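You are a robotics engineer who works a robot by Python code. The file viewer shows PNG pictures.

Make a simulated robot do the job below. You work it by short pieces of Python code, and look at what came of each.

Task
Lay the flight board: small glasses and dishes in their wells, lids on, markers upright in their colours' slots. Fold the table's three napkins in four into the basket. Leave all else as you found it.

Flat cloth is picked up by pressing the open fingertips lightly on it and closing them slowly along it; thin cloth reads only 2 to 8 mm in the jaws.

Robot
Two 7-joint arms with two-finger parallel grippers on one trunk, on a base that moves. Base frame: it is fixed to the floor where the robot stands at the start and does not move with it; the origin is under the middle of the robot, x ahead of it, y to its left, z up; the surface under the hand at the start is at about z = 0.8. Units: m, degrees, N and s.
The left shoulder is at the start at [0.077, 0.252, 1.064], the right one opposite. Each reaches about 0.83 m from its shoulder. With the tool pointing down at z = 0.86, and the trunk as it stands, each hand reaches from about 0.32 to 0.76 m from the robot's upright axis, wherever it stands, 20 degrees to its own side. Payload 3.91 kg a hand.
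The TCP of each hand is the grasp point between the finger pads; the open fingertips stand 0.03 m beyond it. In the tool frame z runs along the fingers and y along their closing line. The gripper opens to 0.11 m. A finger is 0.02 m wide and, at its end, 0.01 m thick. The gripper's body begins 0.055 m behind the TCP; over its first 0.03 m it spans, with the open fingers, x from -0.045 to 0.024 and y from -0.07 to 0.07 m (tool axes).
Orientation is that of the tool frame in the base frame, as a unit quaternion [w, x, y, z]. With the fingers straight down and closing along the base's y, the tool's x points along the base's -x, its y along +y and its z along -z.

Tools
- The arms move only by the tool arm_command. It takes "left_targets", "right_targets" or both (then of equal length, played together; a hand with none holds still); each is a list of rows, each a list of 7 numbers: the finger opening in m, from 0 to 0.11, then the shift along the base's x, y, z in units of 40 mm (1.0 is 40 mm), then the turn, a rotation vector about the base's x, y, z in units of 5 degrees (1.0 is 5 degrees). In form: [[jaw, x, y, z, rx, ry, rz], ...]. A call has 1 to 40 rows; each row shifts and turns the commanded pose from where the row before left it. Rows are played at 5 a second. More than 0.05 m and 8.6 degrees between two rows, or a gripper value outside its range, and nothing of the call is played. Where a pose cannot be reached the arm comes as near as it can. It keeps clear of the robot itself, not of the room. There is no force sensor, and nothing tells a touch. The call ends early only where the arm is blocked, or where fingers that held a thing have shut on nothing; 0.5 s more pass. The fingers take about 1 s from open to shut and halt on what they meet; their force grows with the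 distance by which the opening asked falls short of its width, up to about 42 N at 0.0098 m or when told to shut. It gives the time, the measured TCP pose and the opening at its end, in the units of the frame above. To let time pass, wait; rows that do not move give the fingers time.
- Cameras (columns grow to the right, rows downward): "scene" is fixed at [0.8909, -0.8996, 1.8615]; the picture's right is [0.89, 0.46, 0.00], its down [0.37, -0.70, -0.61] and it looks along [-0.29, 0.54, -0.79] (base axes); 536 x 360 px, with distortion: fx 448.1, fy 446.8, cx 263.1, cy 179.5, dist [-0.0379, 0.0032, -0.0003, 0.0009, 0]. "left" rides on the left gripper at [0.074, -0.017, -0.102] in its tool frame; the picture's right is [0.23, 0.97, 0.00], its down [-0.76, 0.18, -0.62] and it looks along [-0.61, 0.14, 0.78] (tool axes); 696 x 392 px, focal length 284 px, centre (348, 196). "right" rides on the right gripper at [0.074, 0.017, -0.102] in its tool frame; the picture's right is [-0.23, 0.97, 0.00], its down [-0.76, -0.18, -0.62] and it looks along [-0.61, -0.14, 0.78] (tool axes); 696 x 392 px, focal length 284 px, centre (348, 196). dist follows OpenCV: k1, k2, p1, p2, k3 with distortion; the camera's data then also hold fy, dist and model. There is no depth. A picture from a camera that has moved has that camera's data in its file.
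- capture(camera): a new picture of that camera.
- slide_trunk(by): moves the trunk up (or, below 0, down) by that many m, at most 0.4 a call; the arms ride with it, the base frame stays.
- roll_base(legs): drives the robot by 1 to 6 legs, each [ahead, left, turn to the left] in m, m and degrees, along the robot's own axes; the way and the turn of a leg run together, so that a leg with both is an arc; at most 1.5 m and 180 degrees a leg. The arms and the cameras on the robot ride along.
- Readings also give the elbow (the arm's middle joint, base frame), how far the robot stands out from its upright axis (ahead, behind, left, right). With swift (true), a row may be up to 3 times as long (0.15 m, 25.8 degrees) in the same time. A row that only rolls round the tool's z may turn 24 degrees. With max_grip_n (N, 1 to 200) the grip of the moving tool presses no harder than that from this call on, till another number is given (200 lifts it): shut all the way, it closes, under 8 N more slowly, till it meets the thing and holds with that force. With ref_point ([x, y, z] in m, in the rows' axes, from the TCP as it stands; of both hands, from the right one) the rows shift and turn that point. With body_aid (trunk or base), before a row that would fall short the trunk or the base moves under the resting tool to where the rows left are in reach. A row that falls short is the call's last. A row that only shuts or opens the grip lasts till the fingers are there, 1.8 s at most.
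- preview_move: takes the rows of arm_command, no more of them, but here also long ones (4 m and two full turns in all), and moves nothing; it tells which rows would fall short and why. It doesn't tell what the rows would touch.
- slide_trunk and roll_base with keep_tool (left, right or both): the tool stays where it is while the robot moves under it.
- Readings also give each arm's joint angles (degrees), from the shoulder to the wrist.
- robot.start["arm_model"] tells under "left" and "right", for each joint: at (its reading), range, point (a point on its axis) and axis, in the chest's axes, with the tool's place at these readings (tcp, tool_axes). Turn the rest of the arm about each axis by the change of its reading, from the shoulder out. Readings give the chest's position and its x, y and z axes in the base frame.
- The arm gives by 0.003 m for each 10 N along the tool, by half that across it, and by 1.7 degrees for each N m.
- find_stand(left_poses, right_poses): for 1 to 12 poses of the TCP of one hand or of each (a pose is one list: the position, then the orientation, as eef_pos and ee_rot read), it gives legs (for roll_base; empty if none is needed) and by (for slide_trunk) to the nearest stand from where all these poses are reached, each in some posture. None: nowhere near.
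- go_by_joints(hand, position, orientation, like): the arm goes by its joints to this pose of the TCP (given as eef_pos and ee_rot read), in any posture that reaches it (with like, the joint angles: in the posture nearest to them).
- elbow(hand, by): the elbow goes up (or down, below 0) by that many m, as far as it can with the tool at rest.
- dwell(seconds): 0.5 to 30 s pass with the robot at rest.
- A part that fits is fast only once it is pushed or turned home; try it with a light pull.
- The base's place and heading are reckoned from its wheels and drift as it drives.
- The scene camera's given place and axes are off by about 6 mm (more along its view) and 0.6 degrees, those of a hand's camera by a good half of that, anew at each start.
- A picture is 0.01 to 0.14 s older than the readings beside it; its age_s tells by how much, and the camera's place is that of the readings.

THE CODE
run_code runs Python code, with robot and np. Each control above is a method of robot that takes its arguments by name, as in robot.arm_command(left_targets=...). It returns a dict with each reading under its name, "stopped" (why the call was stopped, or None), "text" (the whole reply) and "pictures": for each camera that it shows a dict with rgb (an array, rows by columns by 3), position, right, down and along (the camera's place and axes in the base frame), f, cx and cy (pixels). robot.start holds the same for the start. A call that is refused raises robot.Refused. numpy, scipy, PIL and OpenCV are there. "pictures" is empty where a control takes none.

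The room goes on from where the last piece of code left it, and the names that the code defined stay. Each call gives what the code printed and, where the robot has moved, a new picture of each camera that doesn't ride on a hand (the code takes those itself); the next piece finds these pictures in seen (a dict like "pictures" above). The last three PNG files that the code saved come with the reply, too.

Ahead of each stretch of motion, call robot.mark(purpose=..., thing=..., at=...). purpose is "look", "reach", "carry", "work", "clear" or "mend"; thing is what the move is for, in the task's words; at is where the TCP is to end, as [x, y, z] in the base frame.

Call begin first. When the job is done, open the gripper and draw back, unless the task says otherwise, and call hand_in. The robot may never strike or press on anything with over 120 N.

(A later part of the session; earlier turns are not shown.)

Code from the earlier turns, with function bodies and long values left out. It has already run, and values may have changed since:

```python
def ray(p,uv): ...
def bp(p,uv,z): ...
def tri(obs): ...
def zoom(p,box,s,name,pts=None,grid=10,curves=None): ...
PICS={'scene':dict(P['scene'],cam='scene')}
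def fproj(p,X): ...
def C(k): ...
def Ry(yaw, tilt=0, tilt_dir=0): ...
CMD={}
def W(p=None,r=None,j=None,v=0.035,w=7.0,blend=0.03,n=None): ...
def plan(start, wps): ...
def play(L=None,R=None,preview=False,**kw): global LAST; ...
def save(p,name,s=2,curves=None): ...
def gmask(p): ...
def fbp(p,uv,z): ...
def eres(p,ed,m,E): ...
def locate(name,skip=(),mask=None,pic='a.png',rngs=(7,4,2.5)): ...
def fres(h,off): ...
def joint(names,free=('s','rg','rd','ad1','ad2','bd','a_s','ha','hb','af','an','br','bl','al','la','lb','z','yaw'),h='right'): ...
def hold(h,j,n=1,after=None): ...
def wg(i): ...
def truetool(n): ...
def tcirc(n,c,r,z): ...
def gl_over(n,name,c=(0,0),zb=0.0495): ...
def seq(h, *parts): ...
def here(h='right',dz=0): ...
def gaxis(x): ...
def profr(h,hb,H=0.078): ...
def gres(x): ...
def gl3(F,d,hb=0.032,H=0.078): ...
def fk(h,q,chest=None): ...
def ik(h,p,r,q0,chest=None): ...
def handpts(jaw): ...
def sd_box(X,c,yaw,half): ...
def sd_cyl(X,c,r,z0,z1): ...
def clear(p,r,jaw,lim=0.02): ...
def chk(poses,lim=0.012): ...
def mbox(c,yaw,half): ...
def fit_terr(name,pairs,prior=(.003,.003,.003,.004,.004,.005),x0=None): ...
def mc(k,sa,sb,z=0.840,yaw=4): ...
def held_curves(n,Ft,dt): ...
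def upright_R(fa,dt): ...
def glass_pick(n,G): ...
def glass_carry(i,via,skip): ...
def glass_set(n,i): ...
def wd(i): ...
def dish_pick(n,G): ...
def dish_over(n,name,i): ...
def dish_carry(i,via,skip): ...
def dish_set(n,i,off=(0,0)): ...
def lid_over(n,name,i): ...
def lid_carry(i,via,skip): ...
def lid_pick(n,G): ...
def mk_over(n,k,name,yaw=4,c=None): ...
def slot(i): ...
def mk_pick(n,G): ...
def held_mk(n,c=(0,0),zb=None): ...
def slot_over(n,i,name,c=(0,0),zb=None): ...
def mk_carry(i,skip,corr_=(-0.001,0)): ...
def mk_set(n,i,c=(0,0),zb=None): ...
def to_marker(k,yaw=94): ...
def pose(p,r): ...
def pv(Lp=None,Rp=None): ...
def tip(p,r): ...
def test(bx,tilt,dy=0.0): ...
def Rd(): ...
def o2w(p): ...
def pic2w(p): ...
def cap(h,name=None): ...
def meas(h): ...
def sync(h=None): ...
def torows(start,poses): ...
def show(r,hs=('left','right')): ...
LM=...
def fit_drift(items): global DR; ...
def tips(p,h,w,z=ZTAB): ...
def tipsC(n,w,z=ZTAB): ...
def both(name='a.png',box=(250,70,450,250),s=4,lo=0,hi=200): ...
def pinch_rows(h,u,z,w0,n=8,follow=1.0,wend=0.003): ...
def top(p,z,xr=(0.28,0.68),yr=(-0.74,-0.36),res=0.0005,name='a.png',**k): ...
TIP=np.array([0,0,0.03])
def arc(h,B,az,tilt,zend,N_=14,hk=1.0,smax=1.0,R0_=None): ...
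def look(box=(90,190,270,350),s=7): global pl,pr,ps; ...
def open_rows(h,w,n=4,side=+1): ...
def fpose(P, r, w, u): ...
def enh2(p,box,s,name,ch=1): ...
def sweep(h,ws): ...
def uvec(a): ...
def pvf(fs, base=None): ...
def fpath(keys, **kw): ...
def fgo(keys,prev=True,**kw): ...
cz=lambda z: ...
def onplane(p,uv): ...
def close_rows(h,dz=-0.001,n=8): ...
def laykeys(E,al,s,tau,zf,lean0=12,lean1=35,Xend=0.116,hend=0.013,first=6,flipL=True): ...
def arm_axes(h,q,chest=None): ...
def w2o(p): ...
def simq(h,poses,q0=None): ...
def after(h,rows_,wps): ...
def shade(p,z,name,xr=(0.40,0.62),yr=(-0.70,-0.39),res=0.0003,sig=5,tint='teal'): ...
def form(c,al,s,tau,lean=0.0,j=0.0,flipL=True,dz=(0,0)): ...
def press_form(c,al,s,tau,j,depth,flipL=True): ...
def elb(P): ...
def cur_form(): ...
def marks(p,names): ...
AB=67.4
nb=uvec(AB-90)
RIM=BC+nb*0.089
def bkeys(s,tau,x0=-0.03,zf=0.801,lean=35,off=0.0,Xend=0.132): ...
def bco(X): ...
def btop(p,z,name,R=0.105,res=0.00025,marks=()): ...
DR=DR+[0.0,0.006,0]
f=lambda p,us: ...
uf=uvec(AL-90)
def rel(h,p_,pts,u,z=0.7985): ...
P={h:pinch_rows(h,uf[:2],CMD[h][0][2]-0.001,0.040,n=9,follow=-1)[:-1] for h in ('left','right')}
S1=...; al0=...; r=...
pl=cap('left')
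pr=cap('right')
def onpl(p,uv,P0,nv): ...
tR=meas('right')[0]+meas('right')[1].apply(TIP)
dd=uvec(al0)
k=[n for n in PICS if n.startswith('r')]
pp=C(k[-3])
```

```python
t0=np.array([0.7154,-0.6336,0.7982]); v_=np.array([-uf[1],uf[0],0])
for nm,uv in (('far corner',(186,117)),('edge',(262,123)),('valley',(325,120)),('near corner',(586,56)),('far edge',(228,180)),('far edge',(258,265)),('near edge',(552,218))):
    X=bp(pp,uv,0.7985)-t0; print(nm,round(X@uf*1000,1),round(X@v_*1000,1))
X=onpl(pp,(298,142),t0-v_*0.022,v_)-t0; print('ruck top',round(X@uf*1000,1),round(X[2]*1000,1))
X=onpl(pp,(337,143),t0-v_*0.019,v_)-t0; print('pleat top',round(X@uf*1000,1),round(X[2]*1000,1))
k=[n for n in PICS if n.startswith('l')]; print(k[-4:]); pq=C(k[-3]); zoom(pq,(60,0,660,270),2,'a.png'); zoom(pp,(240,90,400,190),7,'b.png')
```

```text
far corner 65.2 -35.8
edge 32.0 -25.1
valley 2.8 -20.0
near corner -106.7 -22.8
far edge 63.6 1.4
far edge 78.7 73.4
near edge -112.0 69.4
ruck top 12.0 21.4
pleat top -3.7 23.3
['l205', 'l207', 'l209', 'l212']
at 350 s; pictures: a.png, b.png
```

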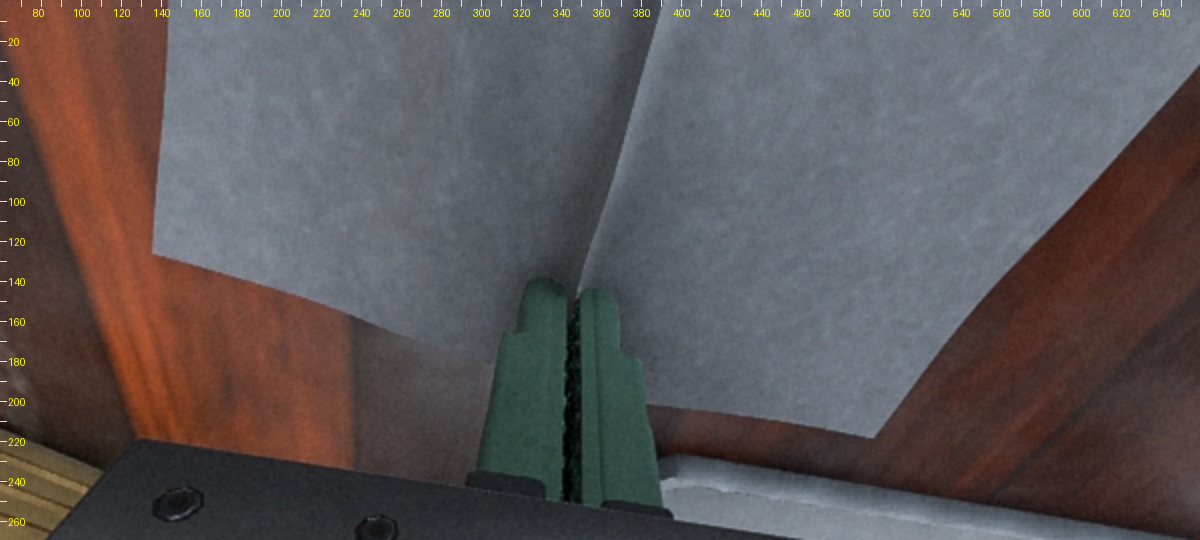

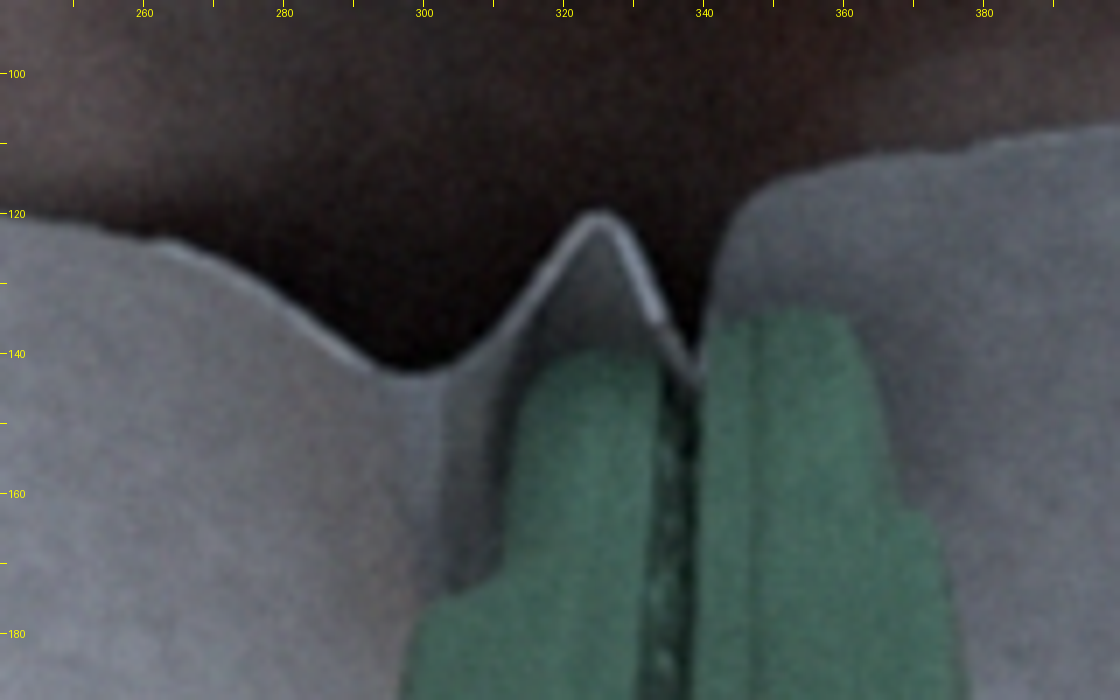

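```python
def laykeys2(E,al,s,zf=0.798):
    b=uvec(al+90); E=np.array([E[0],E[1],zf])
    ks=[(0.012,0.108,16,2),(0.045,0.090,22,2),(0.085,0.058,29,2.5),(0.118,0.028,34,2),(0.145,0.014,35,2)]
    return [(form(E+b*X+[0,0,H],al,s,0,le,0.0,False),n,0.012) for X,H,le,n in ks]
ks=laykeys2((0.775,-0.548),al0,S1+0.001)
P=fpath(ks); elb(P)
r=fgo(ks)
if r and not r['stopped']:
    P={}
    for h,tgt,yaw in (('left',[0.735,-0.465,0.915],140),('right',[0.615,-0.65,0.915],35)):
        o=open_rows(h,0.028,3); ax_=o[-1][1].apply([0,0,1])
        P[h]=after(h,o,[W(o[-1][0]-ax_*0.04+uvec(al0+90)*0.006,None,0.028,n=2,blend=0.012),W(tgt,Ry(yaw),0.044,n=9)])
    elb(P); robot.mark(purpose='reach',thing='grey napkin, middle line for second fold',at=[0.73,-0.545,0.829])
    r=play(P['left'],P['right'],preview=True)
    if 'every row' in r['text']:
        r=play(P['left'],P['right'])
        pl=cap('left');pr=cap('right');ps=cap('scene')
        XR,YR=(0.56,0.80),(-0.70,-0.38)
        top(pl,0.799,XR,YR,0.0003,'a.png'); top(pr,0.799,XR,YR,0.0003,'b.png');top(ps,0.7975,XR,YR,0.0003,'c.png')
```

```text
left min elbow z 1.131 q7 range -20 34 q6 81 ik err 0.0
right min elbow z 1.049 q7 range -30 11 q6 86 ik err 0.0
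clearances mm {}
clearances mm {}
every row is in reach
left pos [ 0.6082 -0.4512  0.8377] err mm [0.3 0.1 1.1] rot err [-0.5  0.2 -0.2] grip 0.002 q [139.0, 19.8, -120.2, 133.3, -127.4, 78.6, 34.6] elbow [0.5692, -0.2021, 1.1419]
right pos [ 0.6181 -0.6601  0.8364] err mm [ 0.1  0.2 -0.2] rot err [ 0.3 -0.1 -0. ] grip 0.0016 q [120.8, 38.4, -104.4, 137.1, 43.0, -86.1, 11.4] elbow [0.545, -0.978, 1.049]
t 352.3 stopped None trunk [-0.325, 0.189]
left min elbow z 1.132 q7 range 23 34 q6 84 ik err 0.0
right min elbow z 1.051 q7 range 9 47 q6 96 ik err 0.0
every row is in reach
left pos [ 0.7355 -0.4649  0.9157] err mm [0.5 0.1 0.7] rot err [-0.1  0.  -0. ] grip 0.044 q [136.8, 18.1, -103.2, 83.6, -75.3, 83.2, 23.0] elbow [0.574, -0.2138, 1.1339]
right pos [ 0.6152 -0.6503  0.9149] err mm [ 0.2 -0.3 -0.1] rot err [ 0.2  0.2 -0. ] grip 0.0448 q [124.8, 34.6, -84.6, 116.5, 94.9, -95.1, 47.2] elbow [0.5569, -0.9591, 1.0751]
t 355.9 stopped None trunk [-0.325, 0.189]
at 356 s; pictures: scene, a.png, b.png, c.png
```

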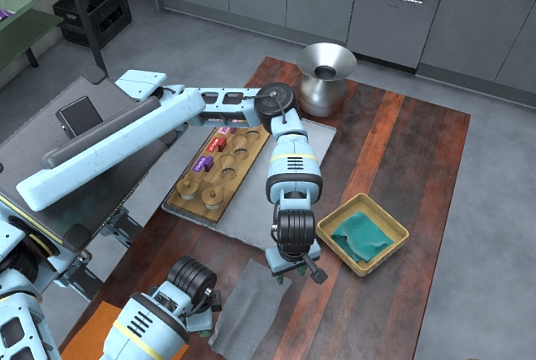

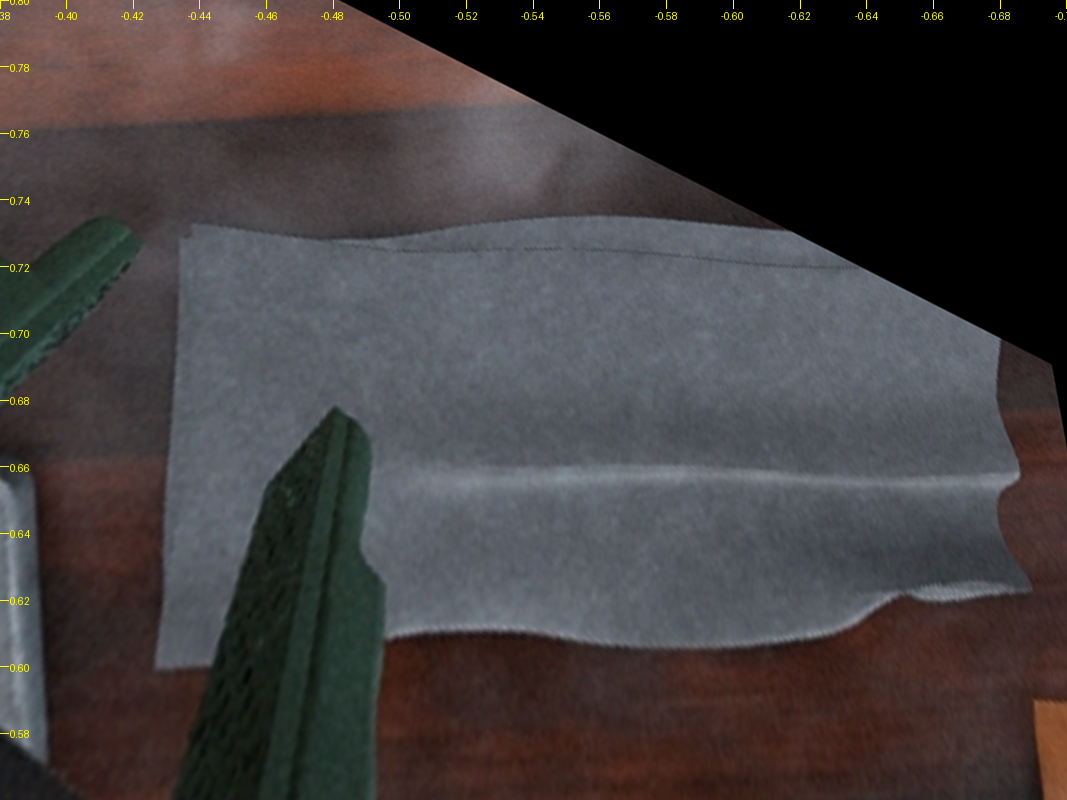

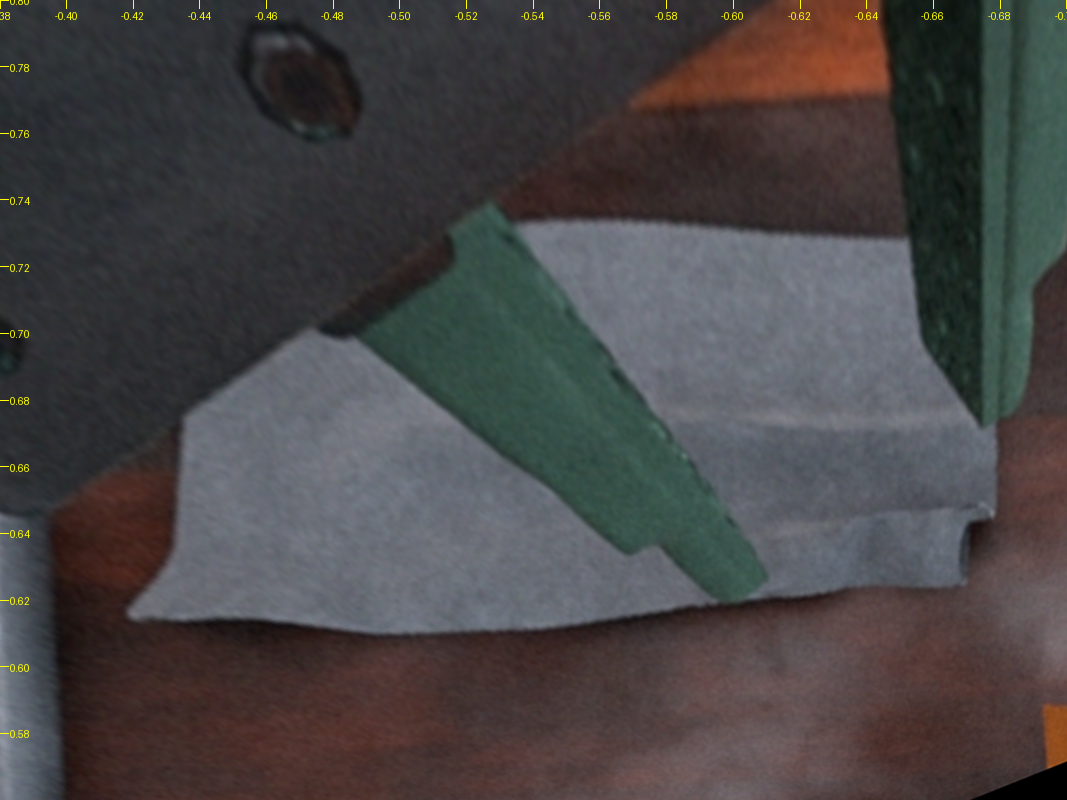

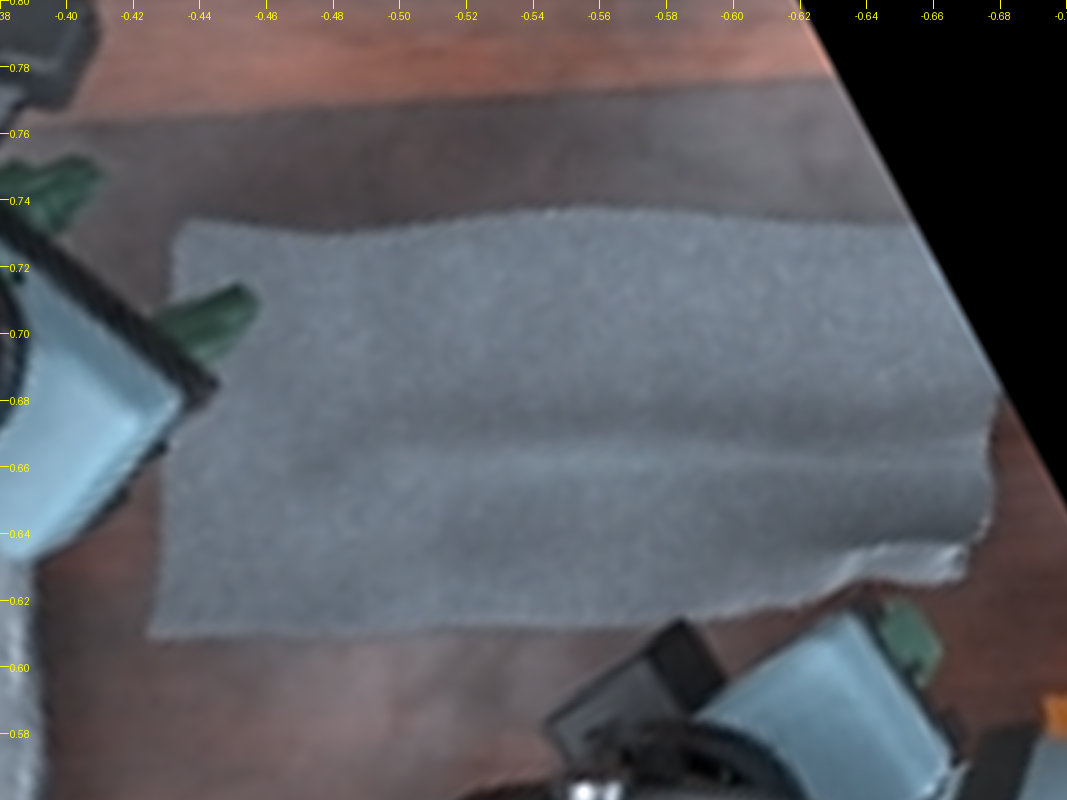

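```python
def second_setup(Nn,Ff,tau=(6,5),depth=0.003):
    Nn=np.r_[Nn[:2],0]; Ff=np.r_[Ff[:2],0]
    c=(Nn+Ff)/2; s=float(np.linalg.norm(Ff-Nn)); al=float(np.degrees(np.arctan2(*(Ff-Nn)[1::-1])))
    return c,s,al,press_form(c,al,s,tau,0.044,depth)
def hover2(fp,al,n=6):
    P={}
    for h,sg in (('left',1),('right',-1)):
        p,r_,j=fp[h]
        P[h]=plan(CMD[h],[W(p+sg*uvec(al)*0.006+sg*uvec(al+90)*0.008+[0,0,0.05],r_,j,n=n,blend=0.02),W(p+[0,0,0.009],n=3)])
        chk(P[h])
    elb(P); r=play(P['left'],P['right'],preview=True)
    if 'every row' in r['text']: return play(P['left'],P['right'])
def footprints(h,p_,w):
    t,Rm=meas(h); out=[]
    for sy in (1,-1):
        X=np.array([t+Rm.apply([sx*.01,sy*(w/2+e),.03]) for sx,e in[(1,0),(1,.01),(-1,.01),(-1,0),(1,0)]]); X[:,2]=0.7985; out.append(fproj(p_,X))
    return out
CT,SS,ALT,fp=second_setup([0.629,-0.553],[0.718,-0.5565]); print(CT,SS,ALT)
r=hover2(fp,ALT)
pl=cap('left');pr=cap('right')
zoom(pl,(240,80,460,210),5,'a.png',curves=footprints('left',pl,0.044)); zoom(pl,(20,20,680,280),2,'b.png'); zoom(pr,(20,20,680,280),2,'c.png',curves=footprints('right',pr,0.044))
```

```text
[ 0.6735 -0.5548  0.    ] 0.08906879363727789 -2.2520443454025223
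clearances mm {}
clearances mm {}
left min elbow z 1.091 q7 range 30 61 q6 83 ik err 0.0
right min elbow z 1.038 q7 range 55 93 q6 94 ik err 0.0
every row is in reach
left pos [ 0.7209 -0.557   0.8357] err mm [-0.2 -0.4  0. ] rot err [ 0.1  0.2 -0.2] grip 0.044 q [128.5, 1.8, -107.0, 68.8, -72.4, 79.8, 61.2] elbow [0.5909, -0.3081, 1.089]
right pos [ 0.6271 -0.5523  0.8356] err mm [ 0.7  0.6 -0.7] rot err [0.2 0.1 0.1] grip 0.0448 q [118.0, 17.9, -91.7, 107.4, 80.3, -88.3, 91.8] elbow [0.5899, -0.868, 1.0357]
t 358.1 stopped None trunk [-0.325, 0.189]
at 358 s; pictures: scene, a.png, b.png, c.png
```

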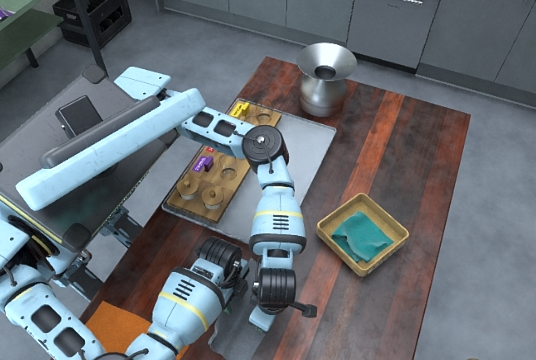

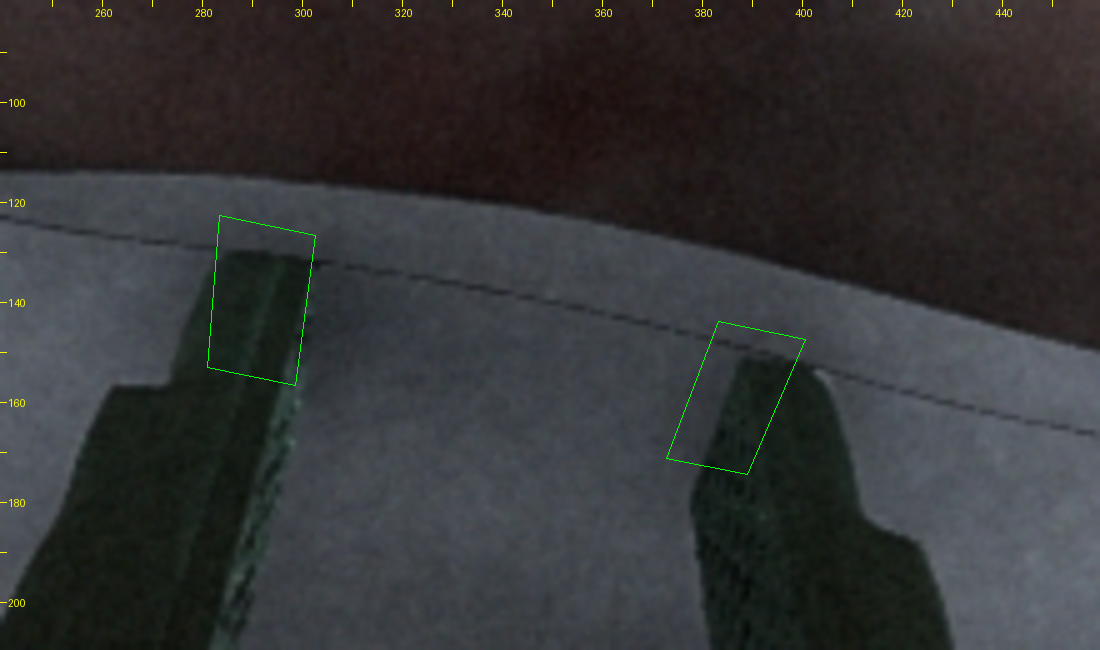

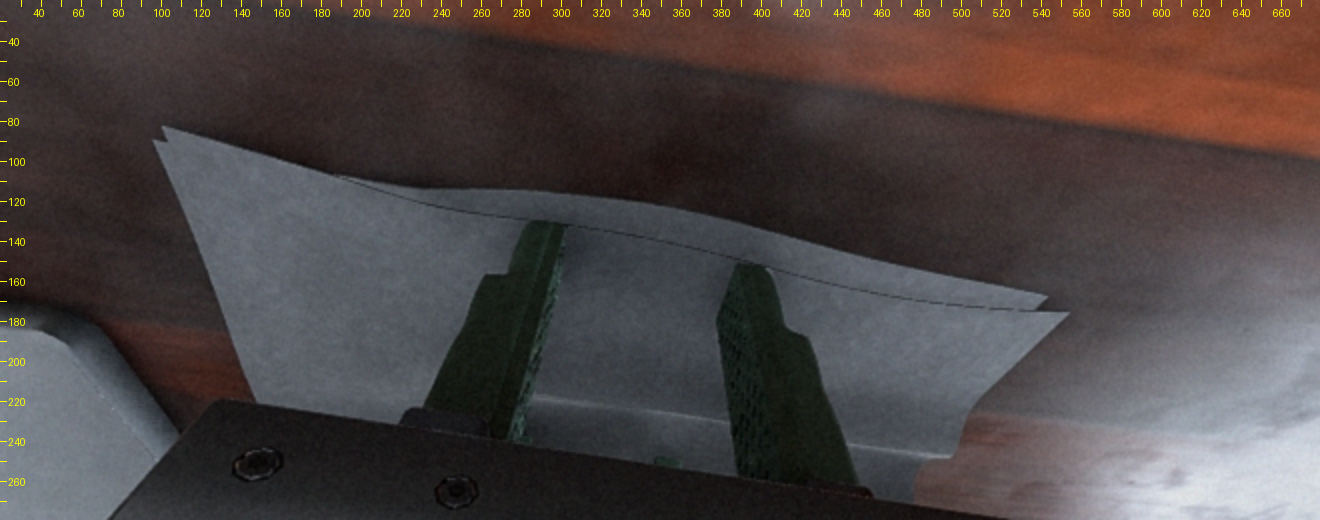

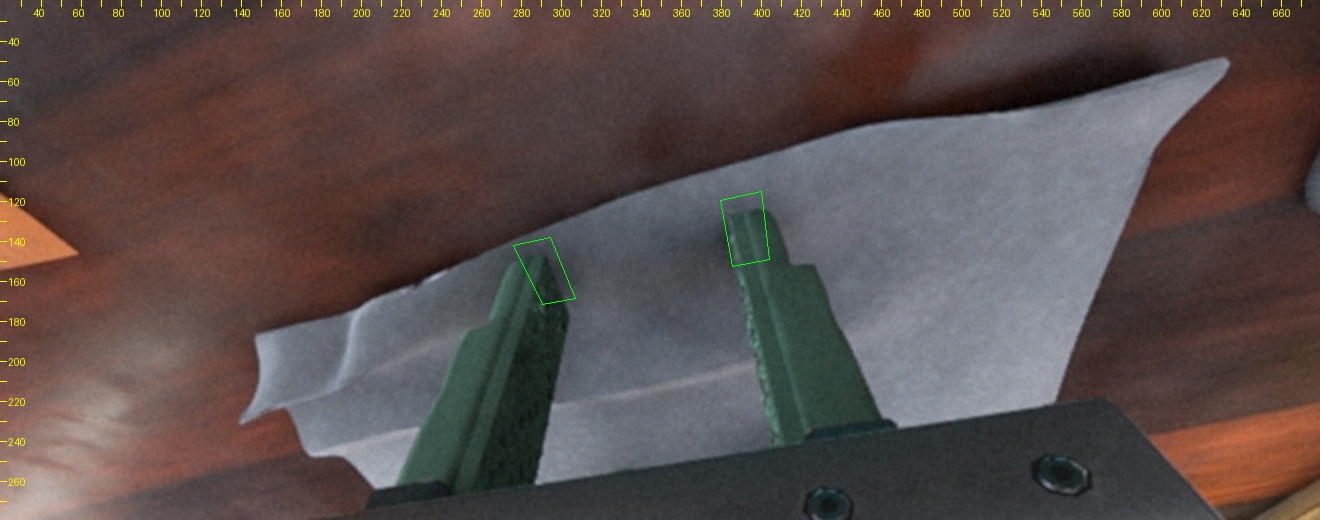

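```python
n_=uvec(ALT+90)
a=rel('left',pl,[(100,82),(96,89),(543,167),(554,175)],n_); b=rel('right',pr,[(597,95),(548,218),(147,186),(168,235)],n_); print(a,b)
eL=np.mean([x[0] for x in a])/1000; eR=np.mean([x[0] for x in b])/1000; print(eL,eR)
Nn=np.array([0.629,-0.553,0])+uvec(ALT)*0.002+n_*np.clip(eR,-0.004,0.004); Ff=np.array([0.718,-0.5565,0])+uvec(ALT)*0.0022+n_*np.clip(eL,-0.004,0.004)
CT,SS,ALT,fp=second_setup(Nn,Ff,depth=0.0036); n_=uvec(ALT+90); print(CT,SS,ALT)
P={h:plan(CMD[h],[W(fp[h][0]+[0,0,0.006],fp[h][1],0.044,n=1,blend=0),W(fp[h][0],n=3)]) for h in fp}
r=play(P['left'],P['right']); pl=cap('left'); zoom(pl,(240,80,460,210),5,'a.png')
```

```text
[(118.4, -11), (121.6, -7), (-115.5, -16), (-125.7, -13)] [(122.1, -1), (120.9, -88), (-116.6, 0), (-133.8, -42)]
-0.00030000000000000073 -0.0018500000000000014
[ 0.6756 -0.5559  0.    ] 0.0892822491733653 -1.2573010373666609
left pos [ 0.7231 -0.5568  0.8289] err mm [-0.2  0.2  2.8] rot err [ 0.2 -0.  -0.1] grip 0.044 q [127.7, 1.5, -107.4, 67.8, -72.8, 79.3, 61.6] elbow [0.591, -0.3102, 1.0839]
right pos [ 0.6287 -0.5544  0.8294] err mm [0.4 0.5 2.7] rot err [ 0.1 -0.  -0.1] grip 0.044 q [117.4, 18.3, -92.1, 107.1, 79.5, -87.8, 90.5] elbow [0.5891, -0.8699, 1.0328]
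t 359.4 stopped None trunk [-0.325, 0.189]
at 359 s; pictures: scene, a.png
```

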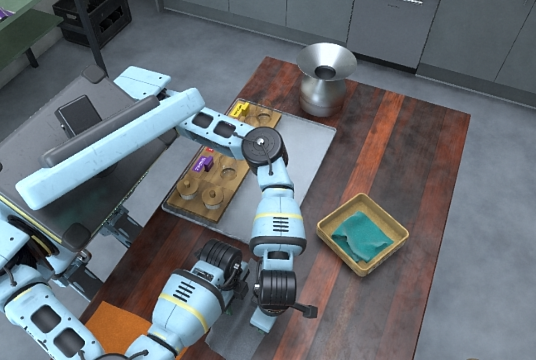

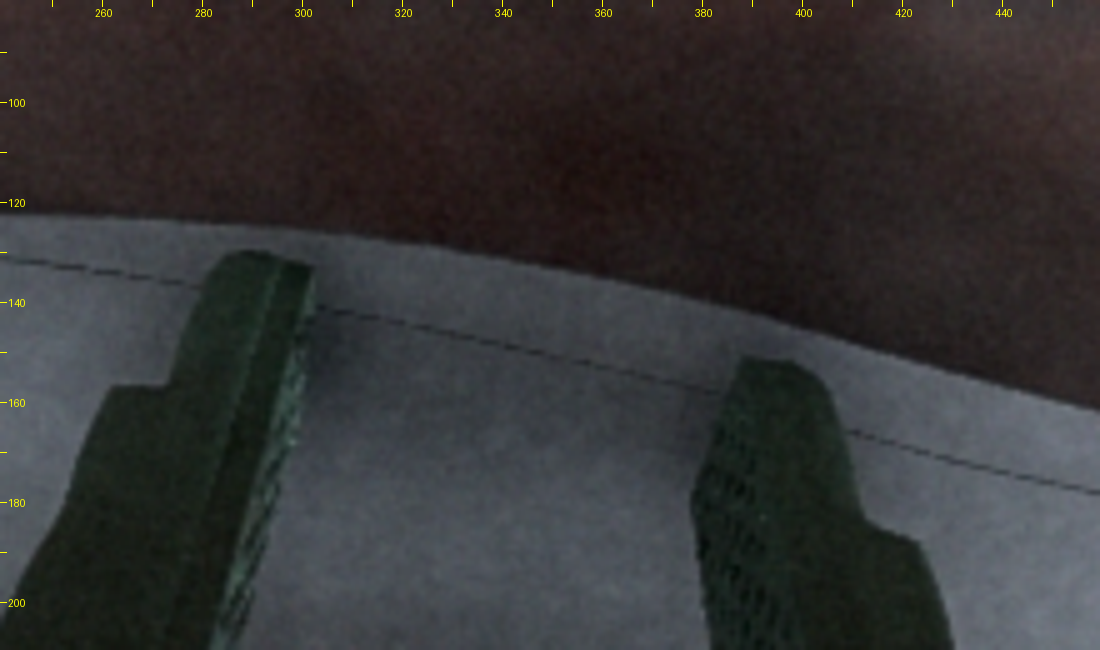

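```python
robot.mark(purpose='work',thing='grey napkin, second fold',at=[0.73,-0.55,1.0])
P={h:pinch_rows(h,n_[:2],CMD[h][0][2],0.044,n=10,follow=-1)[:-1] for h in ('left','right')}
r=play(P['left'],P['right'])
pl=cap('left');pr=cap('right'); zoom(pl,(60,40,620,280),2,'a.png'); zoom(pr,(60,40,660,280),2,'b.png')
```

```text
left pos [ 0.7233 -0.5764  0.8289] err mm [0.4 1.1 2.8] rot err [0.2 0.2 0.1] grip 0.002 q [127.0, -2.0, -106.9, 63.8, -72.4, 80.0, 61.6] elbow [0.5901, -0.3299, 1.081]
right pos [ 0.6287 -0.5739  0.8294] err mm [0.8 1.5 2.7] rot err [ 0.4 -0.2 -0.1] grip 0.0016 q [117.2, 21.8, -91.9, 109.8, 79.1, -87.5, 89.6] elbow [0.584, -0.89, 1.032]
t 361.9 stopped None trunk [-0.325, 0.189]
at 362 s; pictures: scene, a.png, b.png
```

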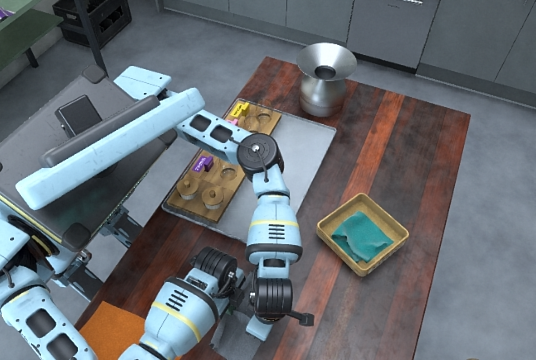

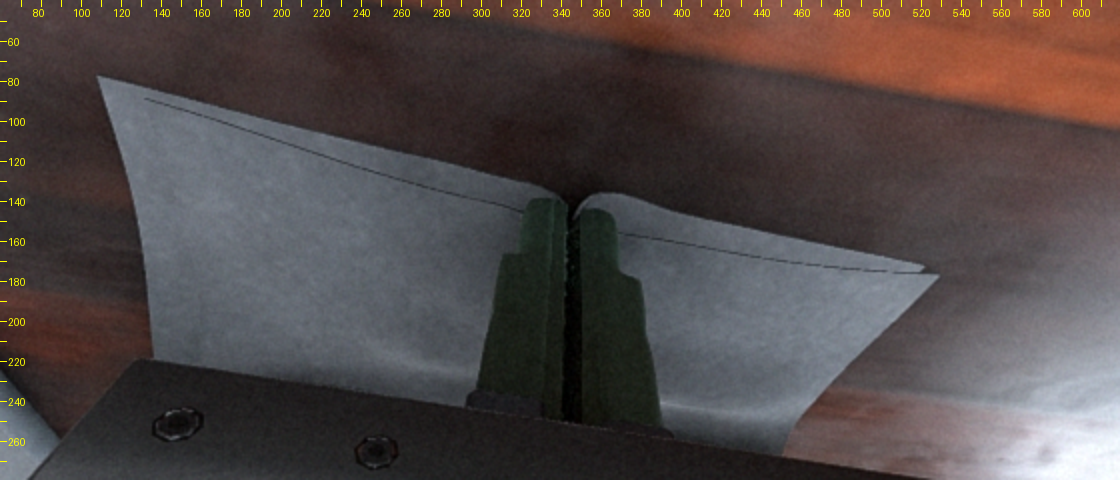

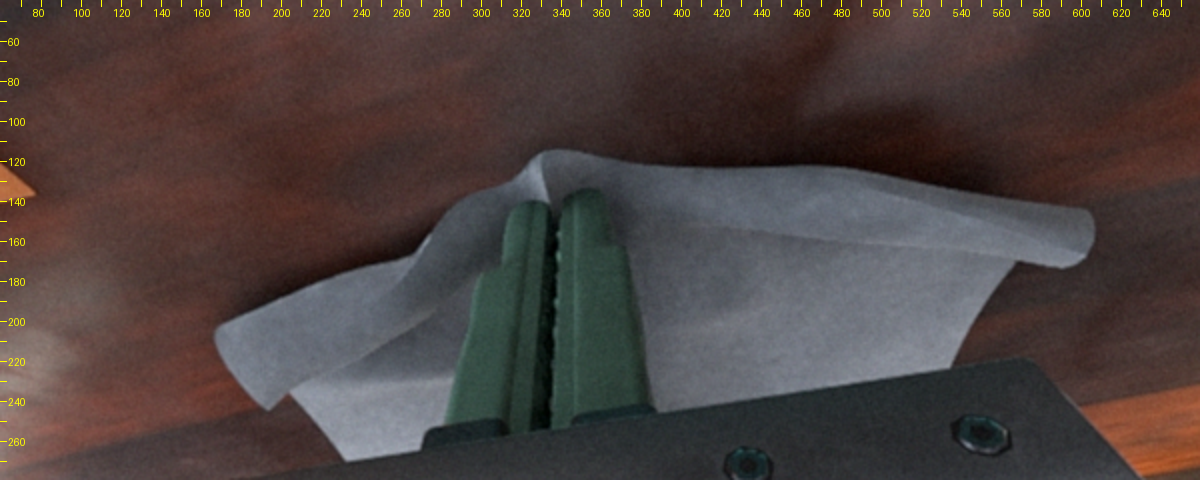

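```python
print(rel('left',pl,[(108,78),(135,218),(521,173),(529,177),(450,265)],n_))
c0,al0,SS=cur_form(); TAU=(6,5)
r=fgo([(form([c0[0],c0[1],0.82],al0,SS,TAU),2,0.005),(form([c0[0]+0.0,c0[1]+0.015,0.975],al0+15,SS,TAU),8,0)])
pl=cap('left');pr=cap('right');ps=cap('scene')
both('a.png',(230,0,470,220),3);zoom(ps,(200,240,320,350),9,'c.png')
```

```text
[(108.2, -18), (124.6, 84), (-100.5, -14), (-106.6, -13), (-106.9, 82)]
clearances mm {}
clearances mm {}
every row is in reach
left pos [ 0.722  -0.55    1.0055] err mm [0.5 0.  0.7] rot err [ 0.1 -0.1 -0.2] grip 0.002 q [143.2, 3.4, -100.0, 65.9, -61.7, 92.6, 74.6] elbow [0.5719, -0.3, 1.177]
right pos [ 0.6301 -0.573   1.0048] err mm [ 0.9 -0.4 -0.1] rot err [ 0.2 -0.1 -0.2] grip 0.0016 q [132.4, 20.7, -78.6, 105.4, 98.5, -100.0, 72.4] elbow [0.5808, -0.8841, 1.1251]
t 364.4 stopped None trunk [-0.325, 0.189]
at 364 s; pictures: scene, a.png, c.png
```

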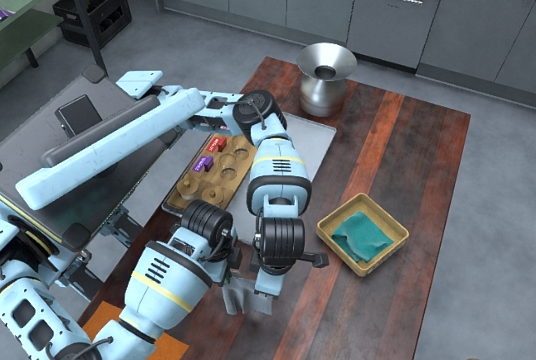

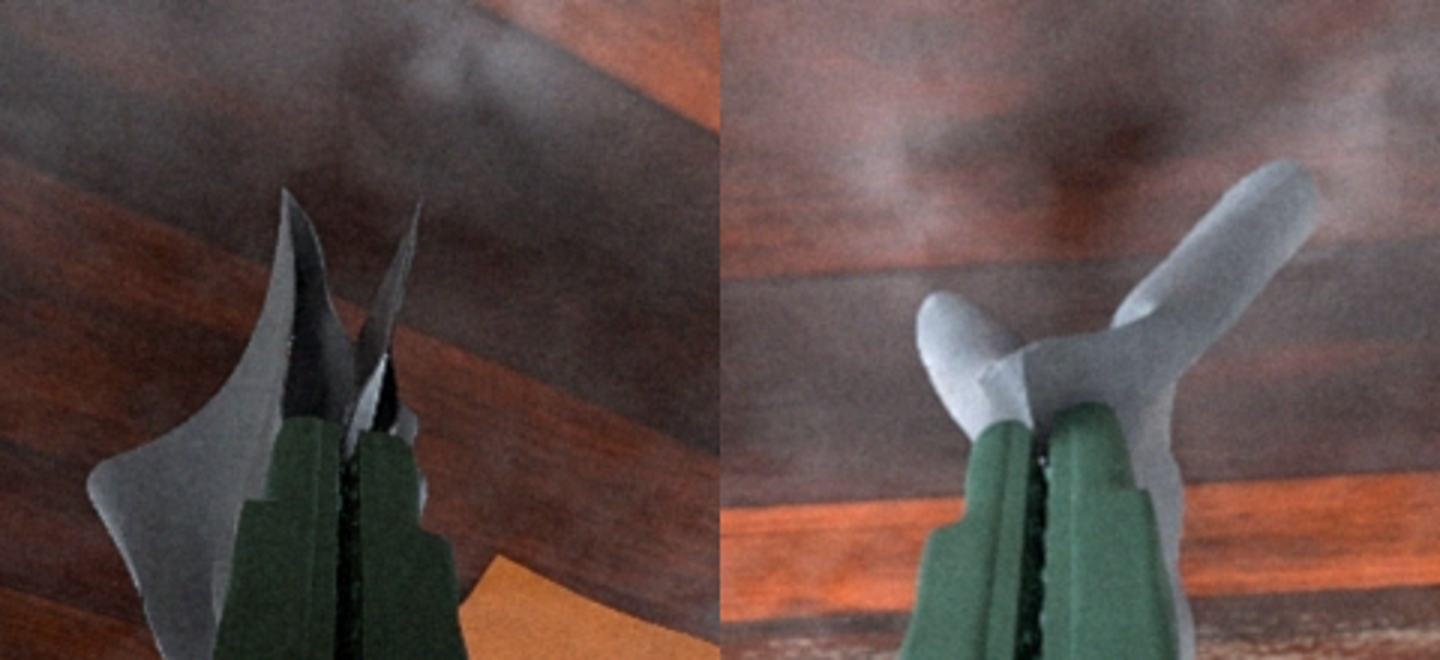

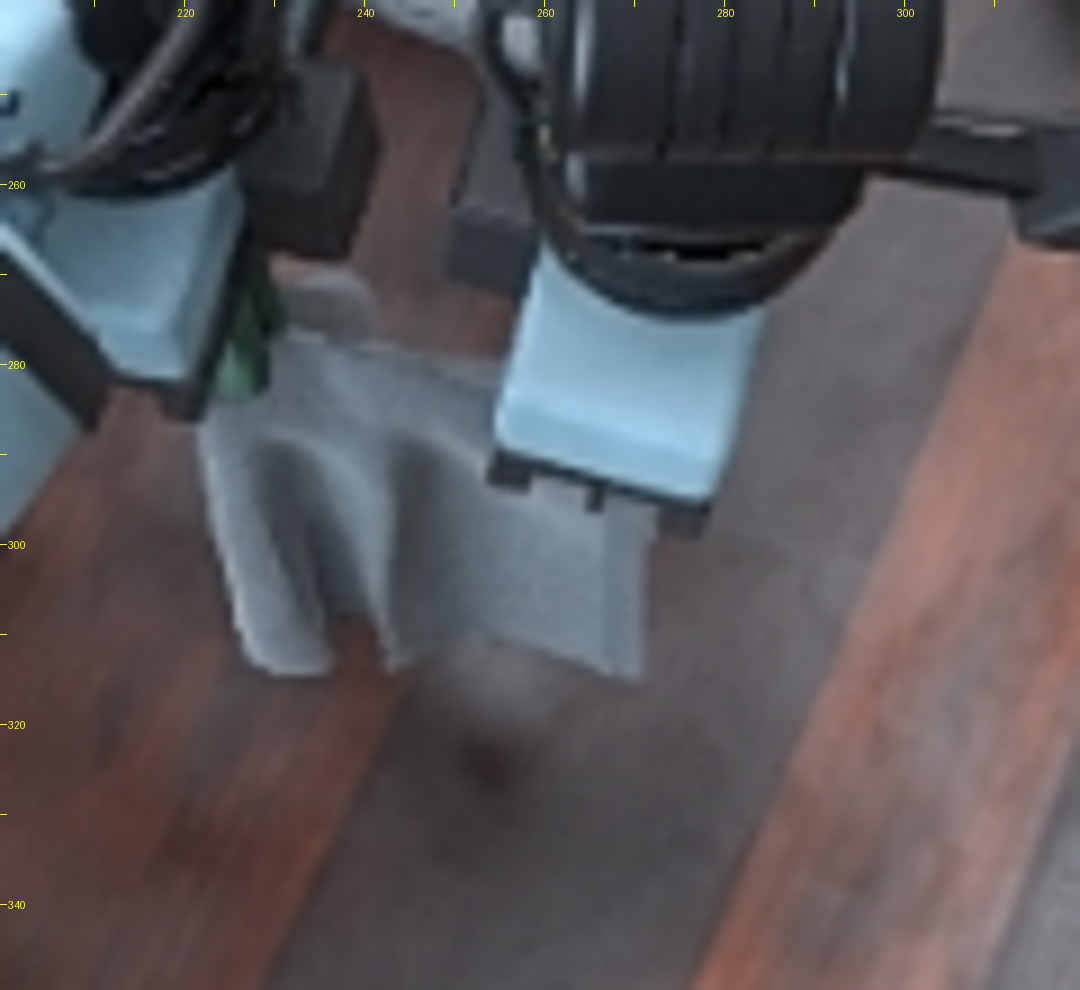

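```python
robot.mark(purpose='carry',thing='grey napkin to the basket',at=[0.805,-0.164,0.855])
r=robot.roll_base(legs=[[0.0,0.255,0]]); LAST=r; print(r['robot x, y, heading'],r['stopped'])
DR=DR+[-0.0018,-0.007,0]; sync()
pl=cap('left');pr=cap('right');ps=cap('scene')
LM['bk_nl']=np.array([0.7958,-0.1228,0.8375])
print(marks(pl,['b_fl','b_fr','bk_nl']),marks(pr,['b_fr','bk_nl']))
save(pl,'a.png'); save(pr,'b.png'); zoom(ps,(250,150,420,290),7,'c.png')
```

```text
[0.1843, -0.2809, 0.4] None
{'b_fl': array([-48.8, 122.1]), 'b_fr': array([329. , 227.7]), 'bk_nl': array([ 125.2, -222.3])} {'b_fr': array([ 215.3, -257.3]), 'bk_nl': array([494.2, 197.5])}
at 367 s; pictures: scene, a.png, b.png, c.png
```

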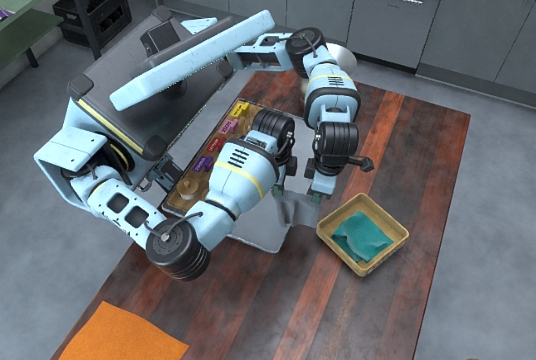

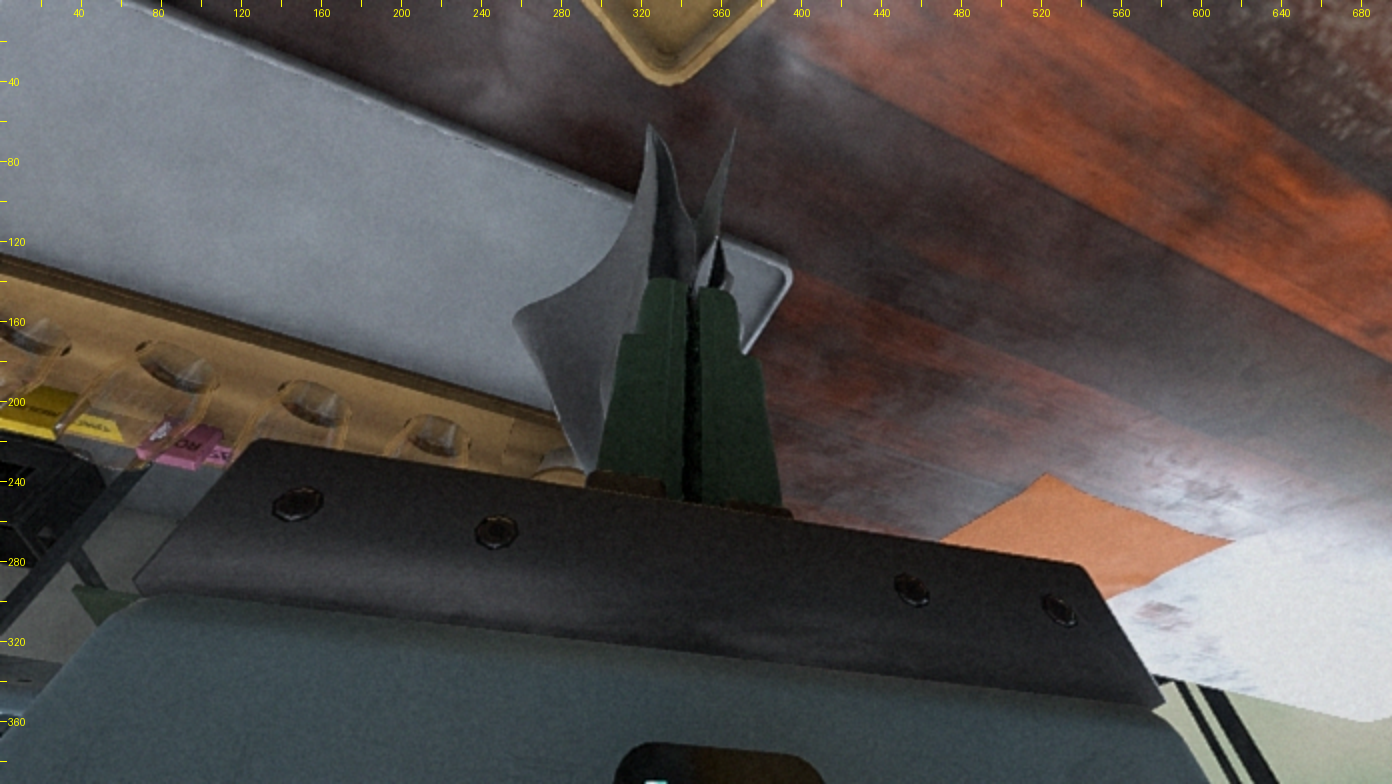

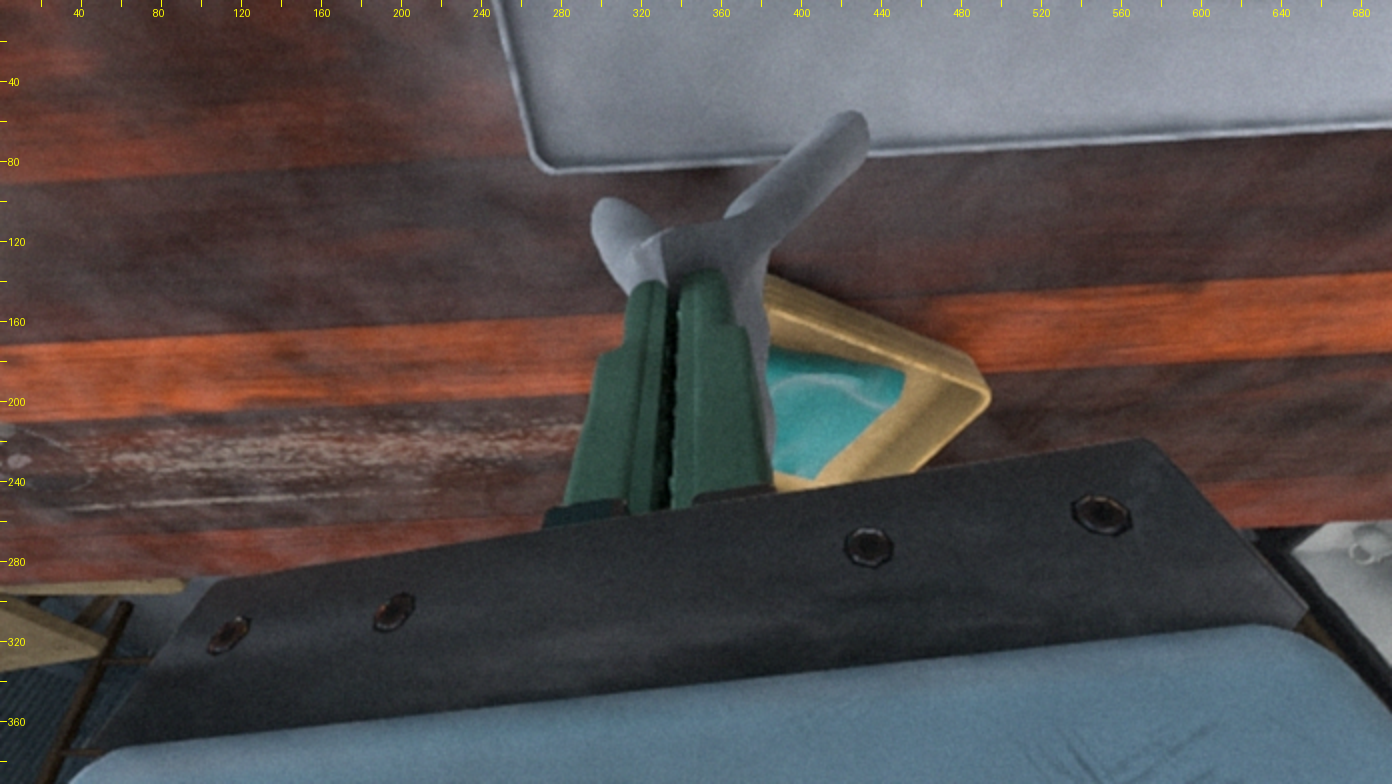

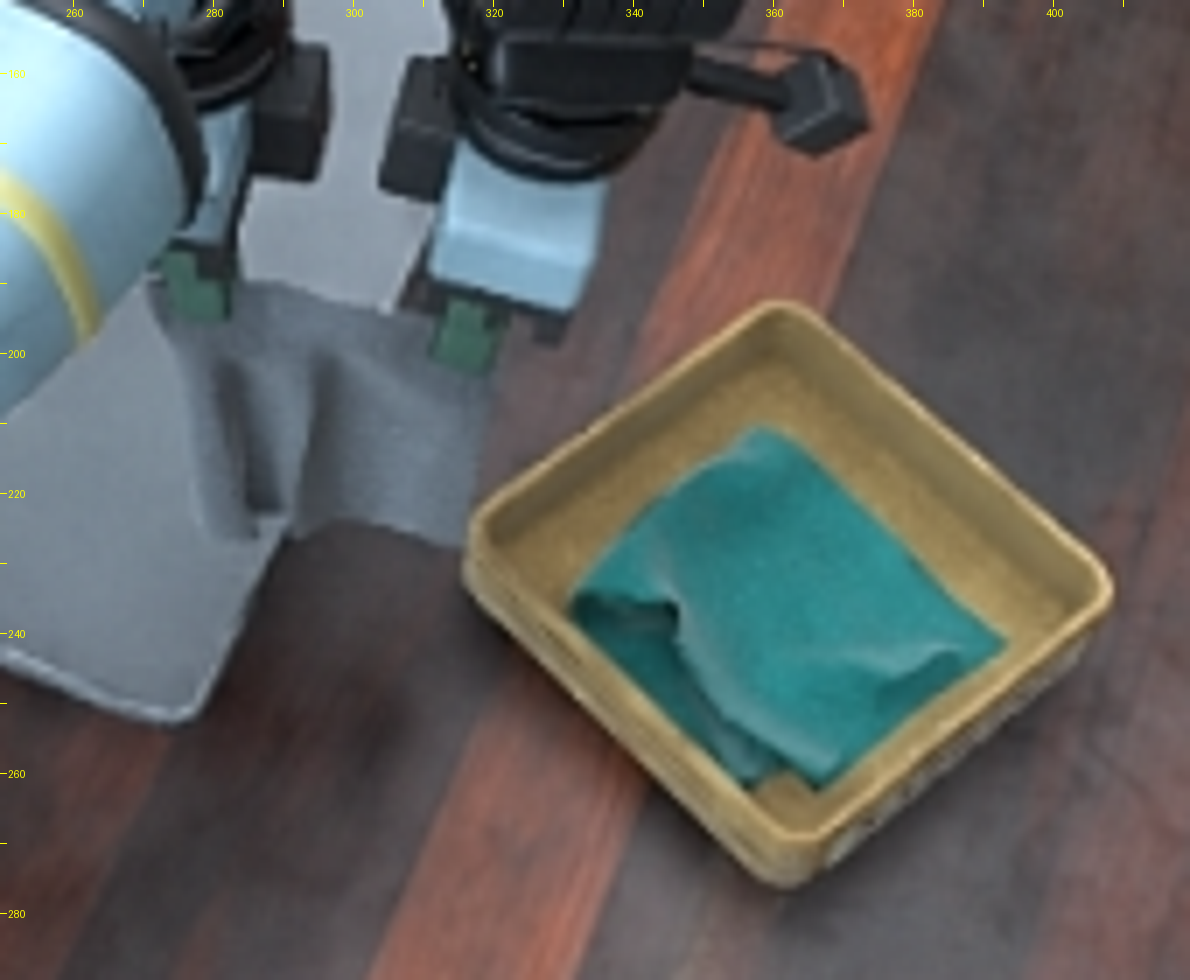

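```python
fit_drift([(pr['name'],'bk_nl',(492.5,197.5)),(pl['name'],[0.7305,-0.2775,0.8375],(333,39)),(pl['name'],[0.587,-0.693,0.798],(523,236))]); sync()
pl=C(pl['name']); pr=C(pr['name'])
c0,al0,s_=cur_form(); X,e=tri([(pl,(257,160)),(pr,(430,62))]); Y=X-c0
print(c0,al0,s_,'splay n,d,z',Y@uvec(al0+90),Y@uvec(al0),Y[2],e)
def bkeys(s,tau,x0=-0.03,zf=0.801,lean0=38,lean=33,off=0.0,Xend=0.132,n0=8):
    o=uvec(AB)*off
    F=lambda X,z,le,al=AB: form(RIM-nb*X+o+[0,0,z],al,s,tau,le)
    c,al0,_=cur_form()
    return [(F(0.08,0.985,lean0*0.6,al0+(AB-al0)*0.7),n0,0.03),(F(x0,0.972,lean0),5,0.015),(F(x0,0.915,lean0),2.5,0.012),(F(0.03,0.900,lean),3.5,0.012),(F(0.07,0.876,lean),2.5,0.012),(F(0.105,zf+0.044,lean),2.5,0.01),(F(Xend,zf+0.018,lean),2.5,0)]
for x0,l0 in ((-0.05,38),(-0.05,45),(-0.065,45)):
    P=fpath(bkeys(SS,TAU,x0,zf=0.812,lean0=l0,off=0.006)); print('---',x0,l0); elb(P)
    print(robot.preview_move(**{h+'_targets':torows(CMD[h],P[h]) for h in P})['text'][:300])
```

```text
drift [-9.1008  4.2808] -0.5098778512531585 [ 2.7  0.7  1.8 -0.1 -0.1  1.6]
[ 0.6741 -0.3056  0.9752] 14.437594781862051 0.08850065145881376 splay n,d,z 0.0648438637638327 -0.0431739862445898 -0.09023468057012307 [array([1.4, 0.1]), array([ 1.8, -0.3])]
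--- -0.05 38
left min elbow z 1.089 q7 range 76 137 q6 90 ik err 0.0
right min elbow z 1.077 q7 range -21 65 q6 102 ik err 0.0
every row is in reach
--- -0.05 45
left min elbow z 1.092 q7 range 76 137 q6 89 ik err 0.0
right min elbow z 1.079 q7 range -12 65 q6 102 ik err 0.0
every row is in reach
--- -0.065 45
left min elbow z 1.082 q7 range 76 137 q6 89 ik err 0.0
right min elbow z 1.080 q7 range -16 65 q6 102 ik err 0.0
every row is in reach
at 369 s; pictures: scene
```

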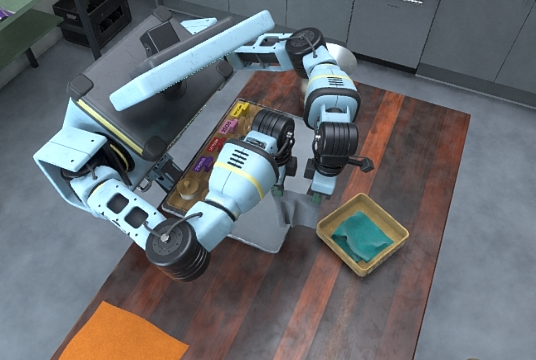

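```python
BK=bkeys(SS,TAU,-0.055,zf=0.811,lean0=42,off=0.006,Xend=0.134)
r=fgo(BK[:4])
pl=cap('left');pr=cap('right');ps=cap('scene')
both('a.png',(130,0,570,260),2); zoom(ps,(280,150,440,290),7,'c.png')
```

```text
clearances mm {}
clearances mm {}
every row is in reach
left pos [ 0.9008 -0.1997  0.9247] err mm [-0.3 -0.9 -0.3] rot err [ 0.2 -0.   0.1] grip 0.002 q [133.8, 17.4, -108.8, 64.0, -80.4, 48.7, 112.1] elbow [0.575, 0.0471, 1.12]
right pos [ 0.8644 -0.2876  0.9251] err mm [-0.2 -1.1  0. ] rot err [-0.  -0.   0.2] grip 0.002 q [128.3, 2.6, -96.9, 63.2, 65.9, -78.4, -4.5] elbow [0.5929, -0.5151, 1.0958]
t 373.0 stopped None trunk [-0.326, 0.189]
at 373 s; pictures: scene, a.png, c.png
```

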